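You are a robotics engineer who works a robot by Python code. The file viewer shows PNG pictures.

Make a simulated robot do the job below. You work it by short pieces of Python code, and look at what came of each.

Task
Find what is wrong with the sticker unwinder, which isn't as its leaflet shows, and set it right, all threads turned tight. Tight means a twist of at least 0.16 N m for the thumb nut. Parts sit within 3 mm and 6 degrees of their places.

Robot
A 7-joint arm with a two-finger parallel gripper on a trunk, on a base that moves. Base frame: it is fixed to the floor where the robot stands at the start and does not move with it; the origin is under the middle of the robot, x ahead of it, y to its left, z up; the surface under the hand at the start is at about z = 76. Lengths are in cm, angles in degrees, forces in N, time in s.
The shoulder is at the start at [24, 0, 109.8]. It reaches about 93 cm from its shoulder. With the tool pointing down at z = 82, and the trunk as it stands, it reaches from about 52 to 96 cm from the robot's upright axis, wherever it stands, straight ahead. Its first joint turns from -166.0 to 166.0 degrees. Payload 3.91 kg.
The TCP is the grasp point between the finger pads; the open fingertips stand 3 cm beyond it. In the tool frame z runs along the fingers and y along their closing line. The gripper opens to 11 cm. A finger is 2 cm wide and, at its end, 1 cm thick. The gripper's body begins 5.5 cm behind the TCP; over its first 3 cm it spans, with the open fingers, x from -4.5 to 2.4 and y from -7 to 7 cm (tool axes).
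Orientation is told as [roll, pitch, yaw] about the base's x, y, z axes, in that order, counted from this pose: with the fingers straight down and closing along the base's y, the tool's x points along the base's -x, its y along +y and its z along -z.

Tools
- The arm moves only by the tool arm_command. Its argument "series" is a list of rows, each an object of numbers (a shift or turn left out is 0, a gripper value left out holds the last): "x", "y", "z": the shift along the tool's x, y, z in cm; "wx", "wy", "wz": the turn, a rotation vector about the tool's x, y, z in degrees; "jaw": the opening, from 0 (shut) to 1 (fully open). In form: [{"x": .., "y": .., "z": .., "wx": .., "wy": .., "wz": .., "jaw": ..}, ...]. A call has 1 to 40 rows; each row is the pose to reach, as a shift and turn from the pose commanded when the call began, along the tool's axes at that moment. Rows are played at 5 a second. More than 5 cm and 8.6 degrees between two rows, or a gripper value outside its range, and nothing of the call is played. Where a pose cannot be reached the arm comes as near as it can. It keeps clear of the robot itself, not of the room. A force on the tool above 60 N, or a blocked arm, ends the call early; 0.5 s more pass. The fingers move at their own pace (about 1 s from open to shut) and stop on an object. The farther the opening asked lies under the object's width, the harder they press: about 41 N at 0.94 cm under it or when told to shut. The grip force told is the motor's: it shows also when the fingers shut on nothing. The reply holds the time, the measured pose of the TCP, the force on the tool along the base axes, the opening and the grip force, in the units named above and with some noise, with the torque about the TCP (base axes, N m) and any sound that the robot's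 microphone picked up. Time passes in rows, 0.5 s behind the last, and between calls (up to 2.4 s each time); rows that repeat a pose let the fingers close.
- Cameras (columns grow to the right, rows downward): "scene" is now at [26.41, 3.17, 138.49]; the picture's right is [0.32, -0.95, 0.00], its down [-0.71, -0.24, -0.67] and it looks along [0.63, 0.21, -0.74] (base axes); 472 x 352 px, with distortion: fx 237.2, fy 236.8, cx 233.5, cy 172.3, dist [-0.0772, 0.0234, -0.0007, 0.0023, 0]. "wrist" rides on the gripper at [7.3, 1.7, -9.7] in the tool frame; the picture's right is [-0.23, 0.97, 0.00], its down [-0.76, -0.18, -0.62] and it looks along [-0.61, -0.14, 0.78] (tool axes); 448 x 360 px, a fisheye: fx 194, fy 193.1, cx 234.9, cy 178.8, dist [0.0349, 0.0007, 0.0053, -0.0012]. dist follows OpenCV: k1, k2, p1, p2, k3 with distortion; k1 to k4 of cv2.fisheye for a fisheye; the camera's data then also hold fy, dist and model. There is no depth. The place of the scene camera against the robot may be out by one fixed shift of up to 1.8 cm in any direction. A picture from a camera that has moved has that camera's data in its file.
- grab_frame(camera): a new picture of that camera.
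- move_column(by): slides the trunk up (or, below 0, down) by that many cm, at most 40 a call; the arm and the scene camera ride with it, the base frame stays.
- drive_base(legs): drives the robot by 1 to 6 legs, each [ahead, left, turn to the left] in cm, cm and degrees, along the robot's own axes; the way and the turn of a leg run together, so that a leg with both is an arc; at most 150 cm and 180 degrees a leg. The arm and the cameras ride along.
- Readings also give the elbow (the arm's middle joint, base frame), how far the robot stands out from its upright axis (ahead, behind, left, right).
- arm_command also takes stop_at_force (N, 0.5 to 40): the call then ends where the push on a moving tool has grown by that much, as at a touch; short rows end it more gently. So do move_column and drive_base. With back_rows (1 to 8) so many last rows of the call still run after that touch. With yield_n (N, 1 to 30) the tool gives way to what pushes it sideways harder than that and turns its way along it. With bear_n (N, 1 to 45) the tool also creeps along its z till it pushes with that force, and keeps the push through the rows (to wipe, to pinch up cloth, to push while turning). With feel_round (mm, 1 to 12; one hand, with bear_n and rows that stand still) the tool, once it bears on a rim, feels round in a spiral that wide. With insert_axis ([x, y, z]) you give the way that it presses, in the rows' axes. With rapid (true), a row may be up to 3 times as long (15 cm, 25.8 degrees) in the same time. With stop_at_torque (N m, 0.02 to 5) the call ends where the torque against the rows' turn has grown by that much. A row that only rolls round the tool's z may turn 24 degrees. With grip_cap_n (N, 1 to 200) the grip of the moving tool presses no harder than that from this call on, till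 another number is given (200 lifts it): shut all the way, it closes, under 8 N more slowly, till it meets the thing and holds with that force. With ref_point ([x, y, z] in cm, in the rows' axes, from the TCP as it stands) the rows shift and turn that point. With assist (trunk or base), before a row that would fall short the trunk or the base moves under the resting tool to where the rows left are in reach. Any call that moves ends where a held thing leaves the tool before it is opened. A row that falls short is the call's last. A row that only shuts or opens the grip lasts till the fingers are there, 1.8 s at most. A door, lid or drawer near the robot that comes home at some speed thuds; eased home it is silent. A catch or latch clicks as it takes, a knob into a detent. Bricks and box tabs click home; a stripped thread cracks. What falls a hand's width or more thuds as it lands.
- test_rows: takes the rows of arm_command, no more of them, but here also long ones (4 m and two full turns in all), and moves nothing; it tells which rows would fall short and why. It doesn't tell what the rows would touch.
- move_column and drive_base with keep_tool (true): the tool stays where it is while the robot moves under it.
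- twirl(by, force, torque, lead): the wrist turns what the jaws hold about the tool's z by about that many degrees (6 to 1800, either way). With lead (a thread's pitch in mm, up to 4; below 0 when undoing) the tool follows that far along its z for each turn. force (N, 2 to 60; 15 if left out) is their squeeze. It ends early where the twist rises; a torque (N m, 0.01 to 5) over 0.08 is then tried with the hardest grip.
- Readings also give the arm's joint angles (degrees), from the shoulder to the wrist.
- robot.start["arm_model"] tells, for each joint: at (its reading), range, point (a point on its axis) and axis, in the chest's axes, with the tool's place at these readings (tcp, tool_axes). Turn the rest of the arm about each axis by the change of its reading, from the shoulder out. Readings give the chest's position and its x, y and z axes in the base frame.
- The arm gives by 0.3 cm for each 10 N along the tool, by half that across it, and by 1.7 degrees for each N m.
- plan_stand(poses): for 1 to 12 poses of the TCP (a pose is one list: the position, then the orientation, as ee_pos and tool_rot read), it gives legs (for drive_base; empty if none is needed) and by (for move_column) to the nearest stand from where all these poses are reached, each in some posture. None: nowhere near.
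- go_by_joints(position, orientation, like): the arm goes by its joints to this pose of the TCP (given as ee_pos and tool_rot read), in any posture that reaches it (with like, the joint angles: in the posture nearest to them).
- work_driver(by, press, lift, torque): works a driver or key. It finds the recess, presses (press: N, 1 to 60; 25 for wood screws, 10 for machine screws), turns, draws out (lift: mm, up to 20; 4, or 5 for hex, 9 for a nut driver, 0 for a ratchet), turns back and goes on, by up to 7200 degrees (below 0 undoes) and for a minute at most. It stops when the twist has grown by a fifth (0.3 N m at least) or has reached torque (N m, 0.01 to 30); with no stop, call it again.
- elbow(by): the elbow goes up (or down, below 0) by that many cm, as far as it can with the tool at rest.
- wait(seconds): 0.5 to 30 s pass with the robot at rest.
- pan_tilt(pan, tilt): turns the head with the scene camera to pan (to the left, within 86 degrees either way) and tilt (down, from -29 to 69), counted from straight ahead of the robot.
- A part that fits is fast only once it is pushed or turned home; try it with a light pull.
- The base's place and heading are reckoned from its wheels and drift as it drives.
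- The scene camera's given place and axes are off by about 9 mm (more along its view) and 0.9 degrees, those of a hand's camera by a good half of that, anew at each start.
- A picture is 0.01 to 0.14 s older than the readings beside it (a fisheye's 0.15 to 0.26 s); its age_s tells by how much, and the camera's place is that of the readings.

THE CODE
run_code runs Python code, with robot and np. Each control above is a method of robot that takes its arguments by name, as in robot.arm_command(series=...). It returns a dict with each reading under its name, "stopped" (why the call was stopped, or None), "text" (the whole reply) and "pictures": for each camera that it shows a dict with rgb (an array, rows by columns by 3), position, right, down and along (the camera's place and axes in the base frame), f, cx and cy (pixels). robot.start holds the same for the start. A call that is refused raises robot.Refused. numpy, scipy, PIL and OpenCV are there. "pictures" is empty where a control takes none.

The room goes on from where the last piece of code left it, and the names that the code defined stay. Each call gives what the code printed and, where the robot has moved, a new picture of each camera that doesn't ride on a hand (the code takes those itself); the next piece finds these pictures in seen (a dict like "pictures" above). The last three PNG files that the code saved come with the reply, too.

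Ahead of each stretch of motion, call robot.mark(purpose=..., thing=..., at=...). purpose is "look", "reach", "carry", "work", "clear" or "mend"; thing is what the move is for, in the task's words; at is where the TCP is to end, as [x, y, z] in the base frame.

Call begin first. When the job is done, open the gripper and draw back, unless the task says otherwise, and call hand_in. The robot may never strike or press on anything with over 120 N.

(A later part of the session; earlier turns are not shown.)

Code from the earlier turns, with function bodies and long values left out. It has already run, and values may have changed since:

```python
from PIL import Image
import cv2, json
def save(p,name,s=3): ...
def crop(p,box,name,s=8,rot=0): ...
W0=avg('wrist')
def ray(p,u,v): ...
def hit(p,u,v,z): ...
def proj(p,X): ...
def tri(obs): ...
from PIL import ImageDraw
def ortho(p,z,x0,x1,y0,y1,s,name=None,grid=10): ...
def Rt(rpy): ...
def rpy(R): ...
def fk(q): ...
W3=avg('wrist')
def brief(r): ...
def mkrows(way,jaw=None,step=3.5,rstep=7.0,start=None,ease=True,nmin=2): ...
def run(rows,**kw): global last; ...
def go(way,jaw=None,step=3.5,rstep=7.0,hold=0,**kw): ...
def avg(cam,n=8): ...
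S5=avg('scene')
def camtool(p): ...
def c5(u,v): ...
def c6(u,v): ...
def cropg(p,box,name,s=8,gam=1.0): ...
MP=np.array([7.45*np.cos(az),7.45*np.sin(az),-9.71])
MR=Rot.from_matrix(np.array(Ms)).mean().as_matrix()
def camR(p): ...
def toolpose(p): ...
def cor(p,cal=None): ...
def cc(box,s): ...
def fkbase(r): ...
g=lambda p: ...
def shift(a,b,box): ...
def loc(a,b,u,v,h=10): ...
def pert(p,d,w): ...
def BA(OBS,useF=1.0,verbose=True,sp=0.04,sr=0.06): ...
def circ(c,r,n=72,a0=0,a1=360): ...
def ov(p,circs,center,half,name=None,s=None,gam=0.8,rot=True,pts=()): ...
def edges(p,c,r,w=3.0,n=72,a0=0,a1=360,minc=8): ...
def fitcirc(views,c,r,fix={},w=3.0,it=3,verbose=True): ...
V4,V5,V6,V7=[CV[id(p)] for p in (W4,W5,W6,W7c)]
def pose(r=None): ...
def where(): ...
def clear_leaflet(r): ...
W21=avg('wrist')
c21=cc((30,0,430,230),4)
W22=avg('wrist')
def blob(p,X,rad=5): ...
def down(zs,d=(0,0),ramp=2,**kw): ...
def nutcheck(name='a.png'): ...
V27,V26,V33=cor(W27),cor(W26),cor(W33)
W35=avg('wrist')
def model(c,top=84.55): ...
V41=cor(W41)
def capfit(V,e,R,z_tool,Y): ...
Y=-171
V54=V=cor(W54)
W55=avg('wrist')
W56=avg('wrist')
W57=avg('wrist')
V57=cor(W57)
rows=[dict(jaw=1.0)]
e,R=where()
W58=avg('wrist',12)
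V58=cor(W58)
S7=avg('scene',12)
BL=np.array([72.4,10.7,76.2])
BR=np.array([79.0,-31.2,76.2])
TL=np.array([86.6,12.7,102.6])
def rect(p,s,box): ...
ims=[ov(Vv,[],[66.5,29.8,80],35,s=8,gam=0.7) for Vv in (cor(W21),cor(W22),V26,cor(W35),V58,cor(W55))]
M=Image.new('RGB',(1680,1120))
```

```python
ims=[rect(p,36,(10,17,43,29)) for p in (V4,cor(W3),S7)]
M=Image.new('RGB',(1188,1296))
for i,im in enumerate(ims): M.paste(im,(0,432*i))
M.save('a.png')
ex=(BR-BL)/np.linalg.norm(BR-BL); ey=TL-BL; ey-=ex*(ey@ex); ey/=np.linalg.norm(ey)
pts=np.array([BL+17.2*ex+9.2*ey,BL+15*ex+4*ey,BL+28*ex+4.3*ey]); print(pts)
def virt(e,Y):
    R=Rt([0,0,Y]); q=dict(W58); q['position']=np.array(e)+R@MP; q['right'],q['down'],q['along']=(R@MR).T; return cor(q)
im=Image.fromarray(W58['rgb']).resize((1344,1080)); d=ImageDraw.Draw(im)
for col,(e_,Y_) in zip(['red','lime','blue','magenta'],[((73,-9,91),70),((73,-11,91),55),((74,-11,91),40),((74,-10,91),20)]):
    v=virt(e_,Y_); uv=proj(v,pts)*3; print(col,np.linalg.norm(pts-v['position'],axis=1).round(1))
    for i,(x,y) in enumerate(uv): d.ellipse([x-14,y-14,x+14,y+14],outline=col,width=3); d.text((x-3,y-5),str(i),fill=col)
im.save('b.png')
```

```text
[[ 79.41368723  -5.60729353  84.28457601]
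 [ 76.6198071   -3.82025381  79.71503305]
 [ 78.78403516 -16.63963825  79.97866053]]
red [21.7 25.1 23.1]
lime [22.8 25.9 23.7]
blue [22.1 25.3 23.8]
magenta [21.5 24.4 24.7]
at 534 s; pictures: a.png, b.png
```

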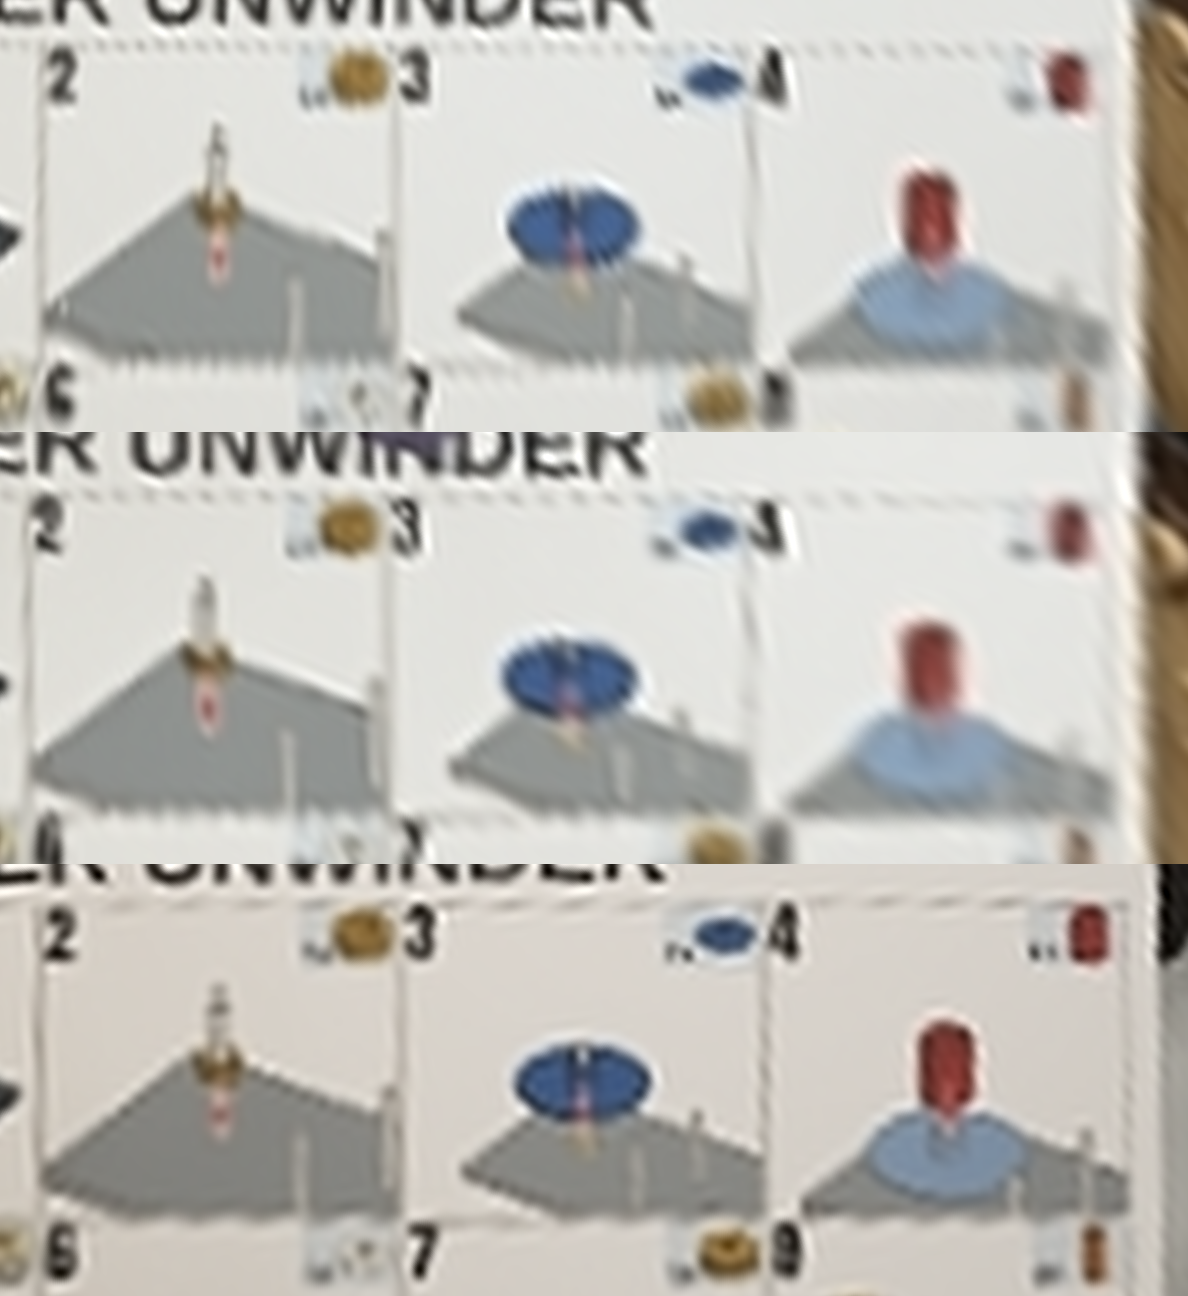

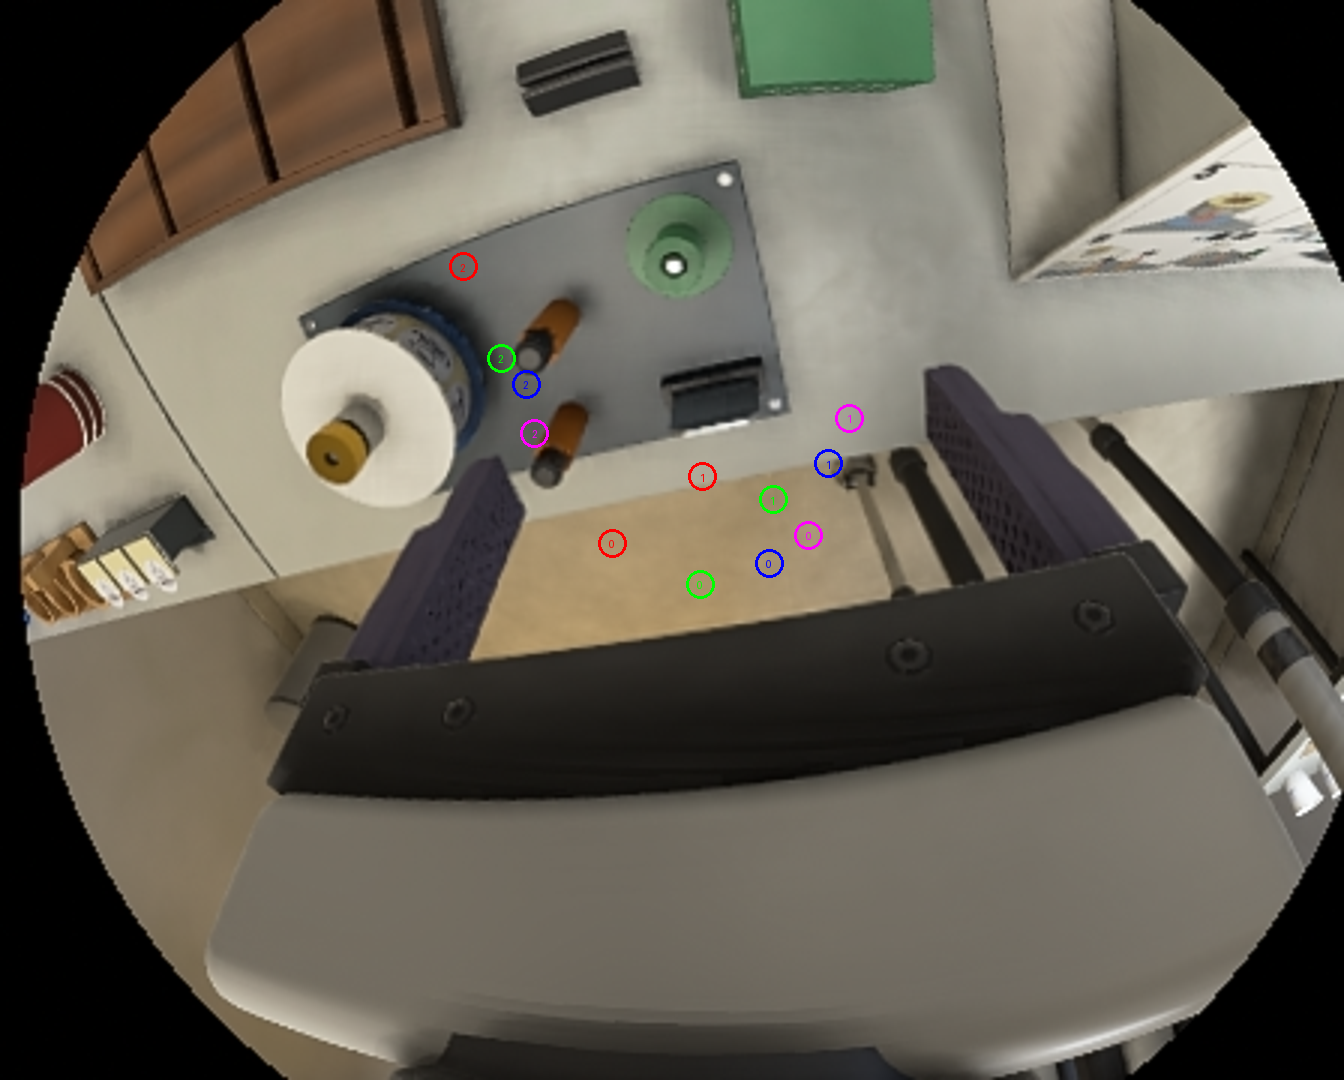

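```python
robot.mark(purpose='look',thing='leaflet, step 10 (peel plate)',at=[72,-9,90.5])
last=robot.drive_base(legs=[[-13,0,0]]); brief(last)
r_=go([([63,12,99],[0,0,140]),([69,-5,94],[0,0,85]),([72,-9,90.5],[0,0,68])],step=3.8,rstep=8,hold=2)
if r_:
    clear_leaflet(last); e,R=where()
    W59=avg('wrist',16); V59=cor(W59)
    rect(V59,60,(10,-0.5,33,11.5)).save('a.png')
```

```text
{'stopped': None, 'ee_pos': [59.86, 28.89, 100.93], 'tool_rot': [0.0, 0.1, -171.3], 'contact_force': [-0.2, -0.3, 0.4], 'torque': [-0.02, -0.04, 0.0], 'gripper_width': 11.01, 'grip_force': 0.0, 'joint angles': [-113.1, 94.9, 85.1, 112.8, 83.6, 92.5, -3.1], 'elbow': [24.44, 22.14, 119.51]} chest z 115.95
{'stopped': None, 'ee_pos': [72.08, -8.96, 90.25], 'tool_rot': [0.3, 0.0, 68.0], 'contact_force': [-0.3, -0.7, 0.2], 'torque': [0.0, 0.03, -0.03], 'gripper_width': 11.01, 'grip_force': 0.1, 'joint angles': [-65.6, 87.6, 98.9, 134.8, 97.8, 85.6, 47.7], 'elbow': [53.44, 21.77, 114.18]} chest z 116.31
  >> ['mean force: [-0.15, -0.29, -0.3]', "joints allow a turn about the tool's z of: [120.0, -220.0]"]
axis distance to leaflet top: upper arm, forearm [np.float64(36.3), np.float64(19.4)]
TCP [72.14 -9.02 90.44] [ 1.90e-01 -5.00e-02  6.81e+01]
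at 540 s; pictures: scene, a.png
```

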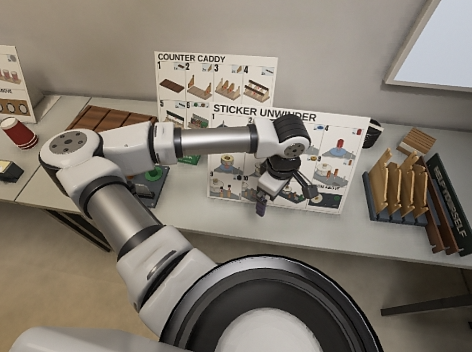

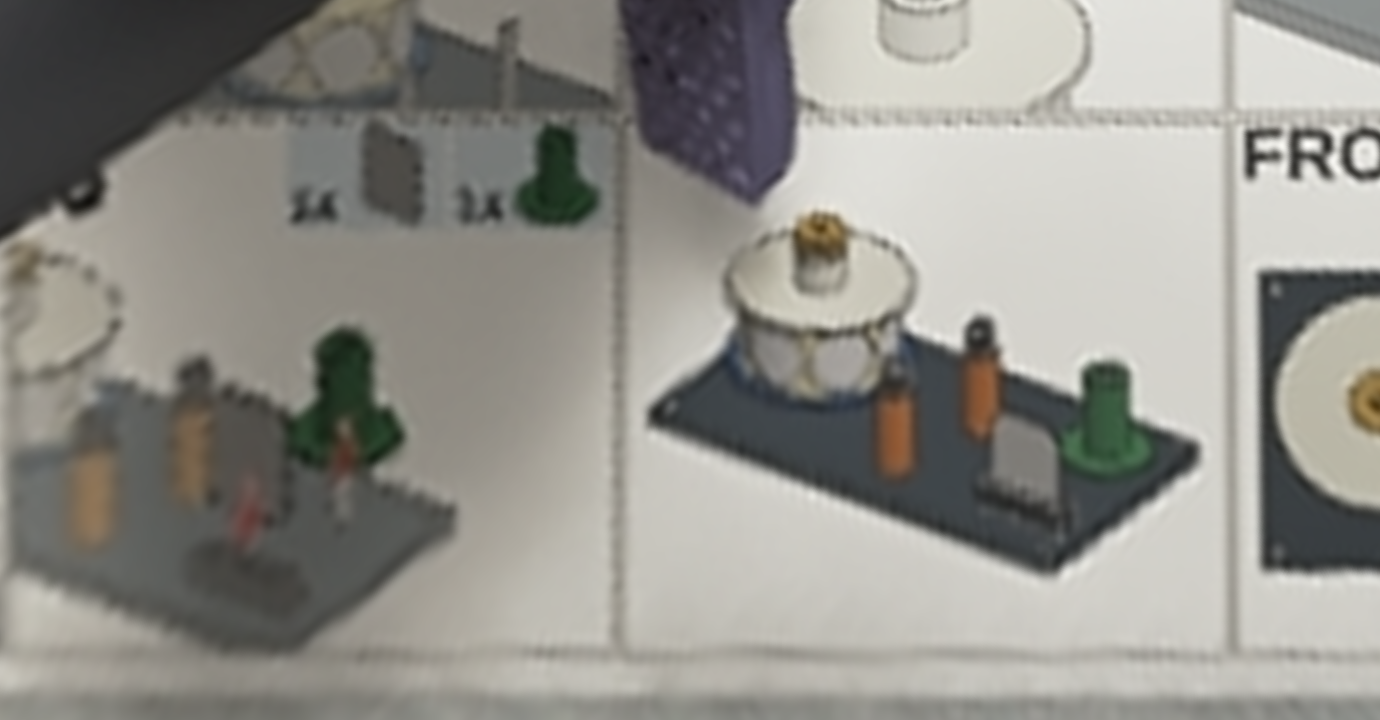

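```python
robot.mark(purpose='clear',thing='sticker unwinder',at=[69,-12,104])
go([([69,-12,104],[0,0,64])],step=3.5)
S8=avg('scene',8); save(S8,'s.png')
```

```text
{'stopped': None, 'ee_pos': [69.01, -11.92, 103.79], 'tool_rot': [-0.2, -0.2, 63.7], 'contact_force': [-0.2, 0.3, -0.2], 'torque': [0.03, 0.0, 0.01], 'gripper_width': 11.01, 'grip_force': 0.1, 'joint angles': [-63.7, 95.1, 77.4, 140.0, 77.3, 94.0, 44.4], 'elbow': [54.14, 21.13, 121.24]} chest z 117.06
  >> ["joints allow a turn about the tool's z of: [130.0, -180.0]"]
at 542 s; pictures: scene, s.png
```

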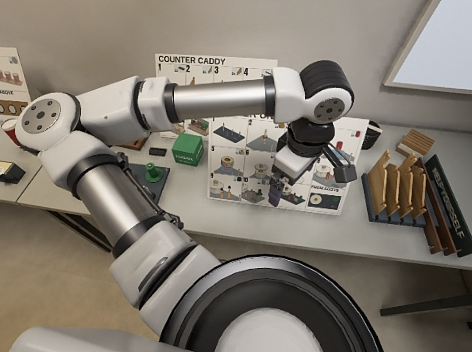

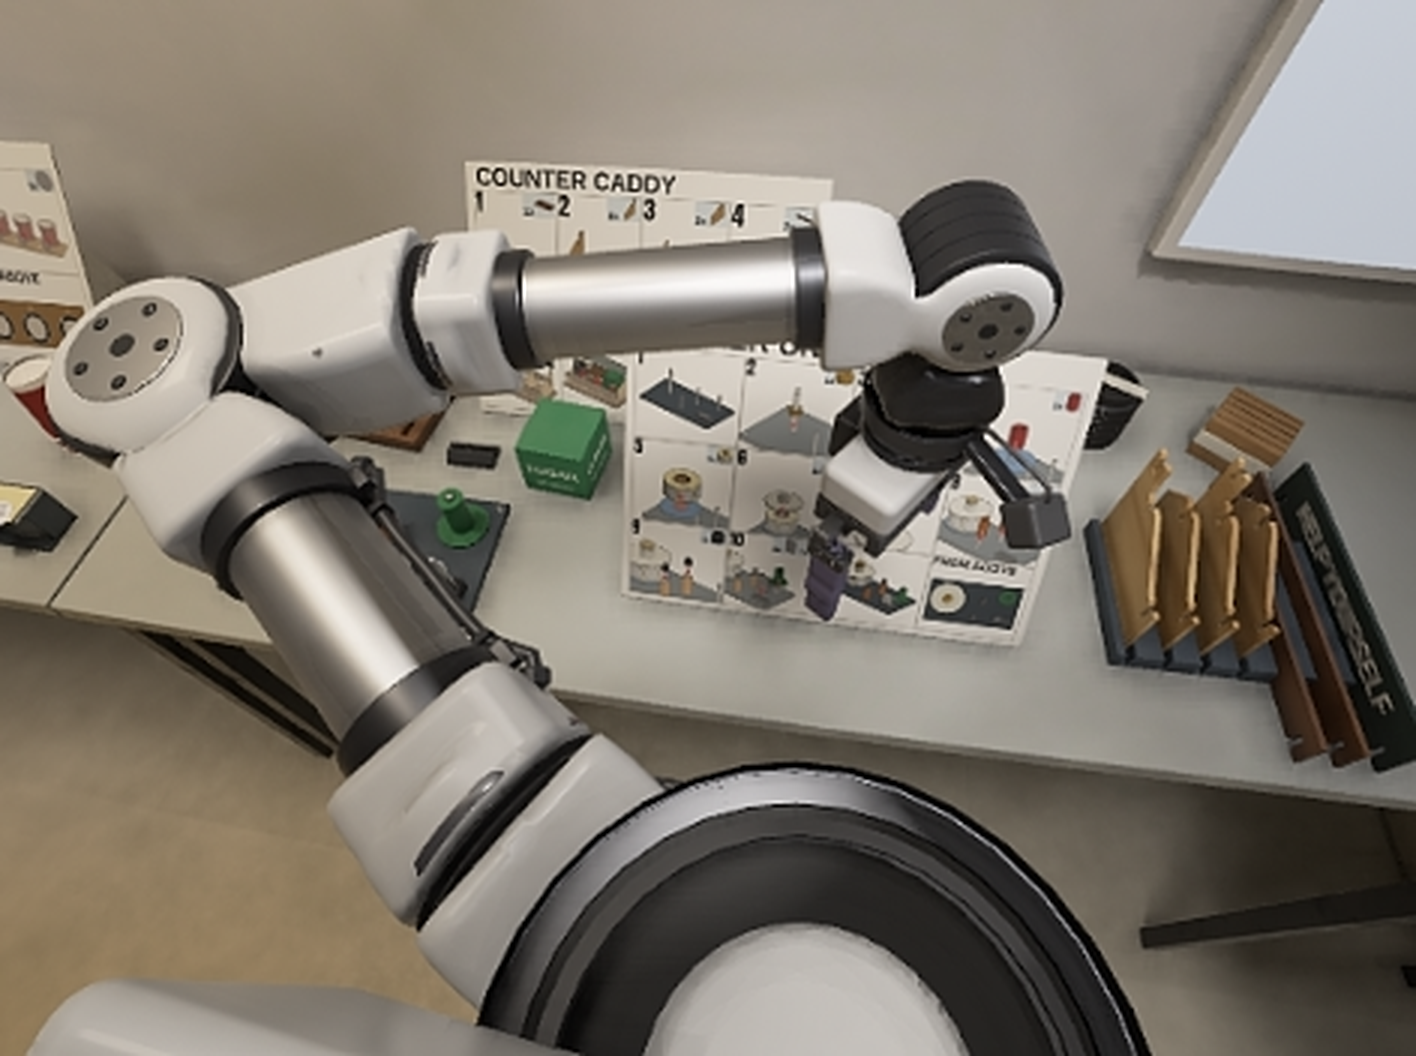

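Request:
hand_in()

```text
Handed in.
```

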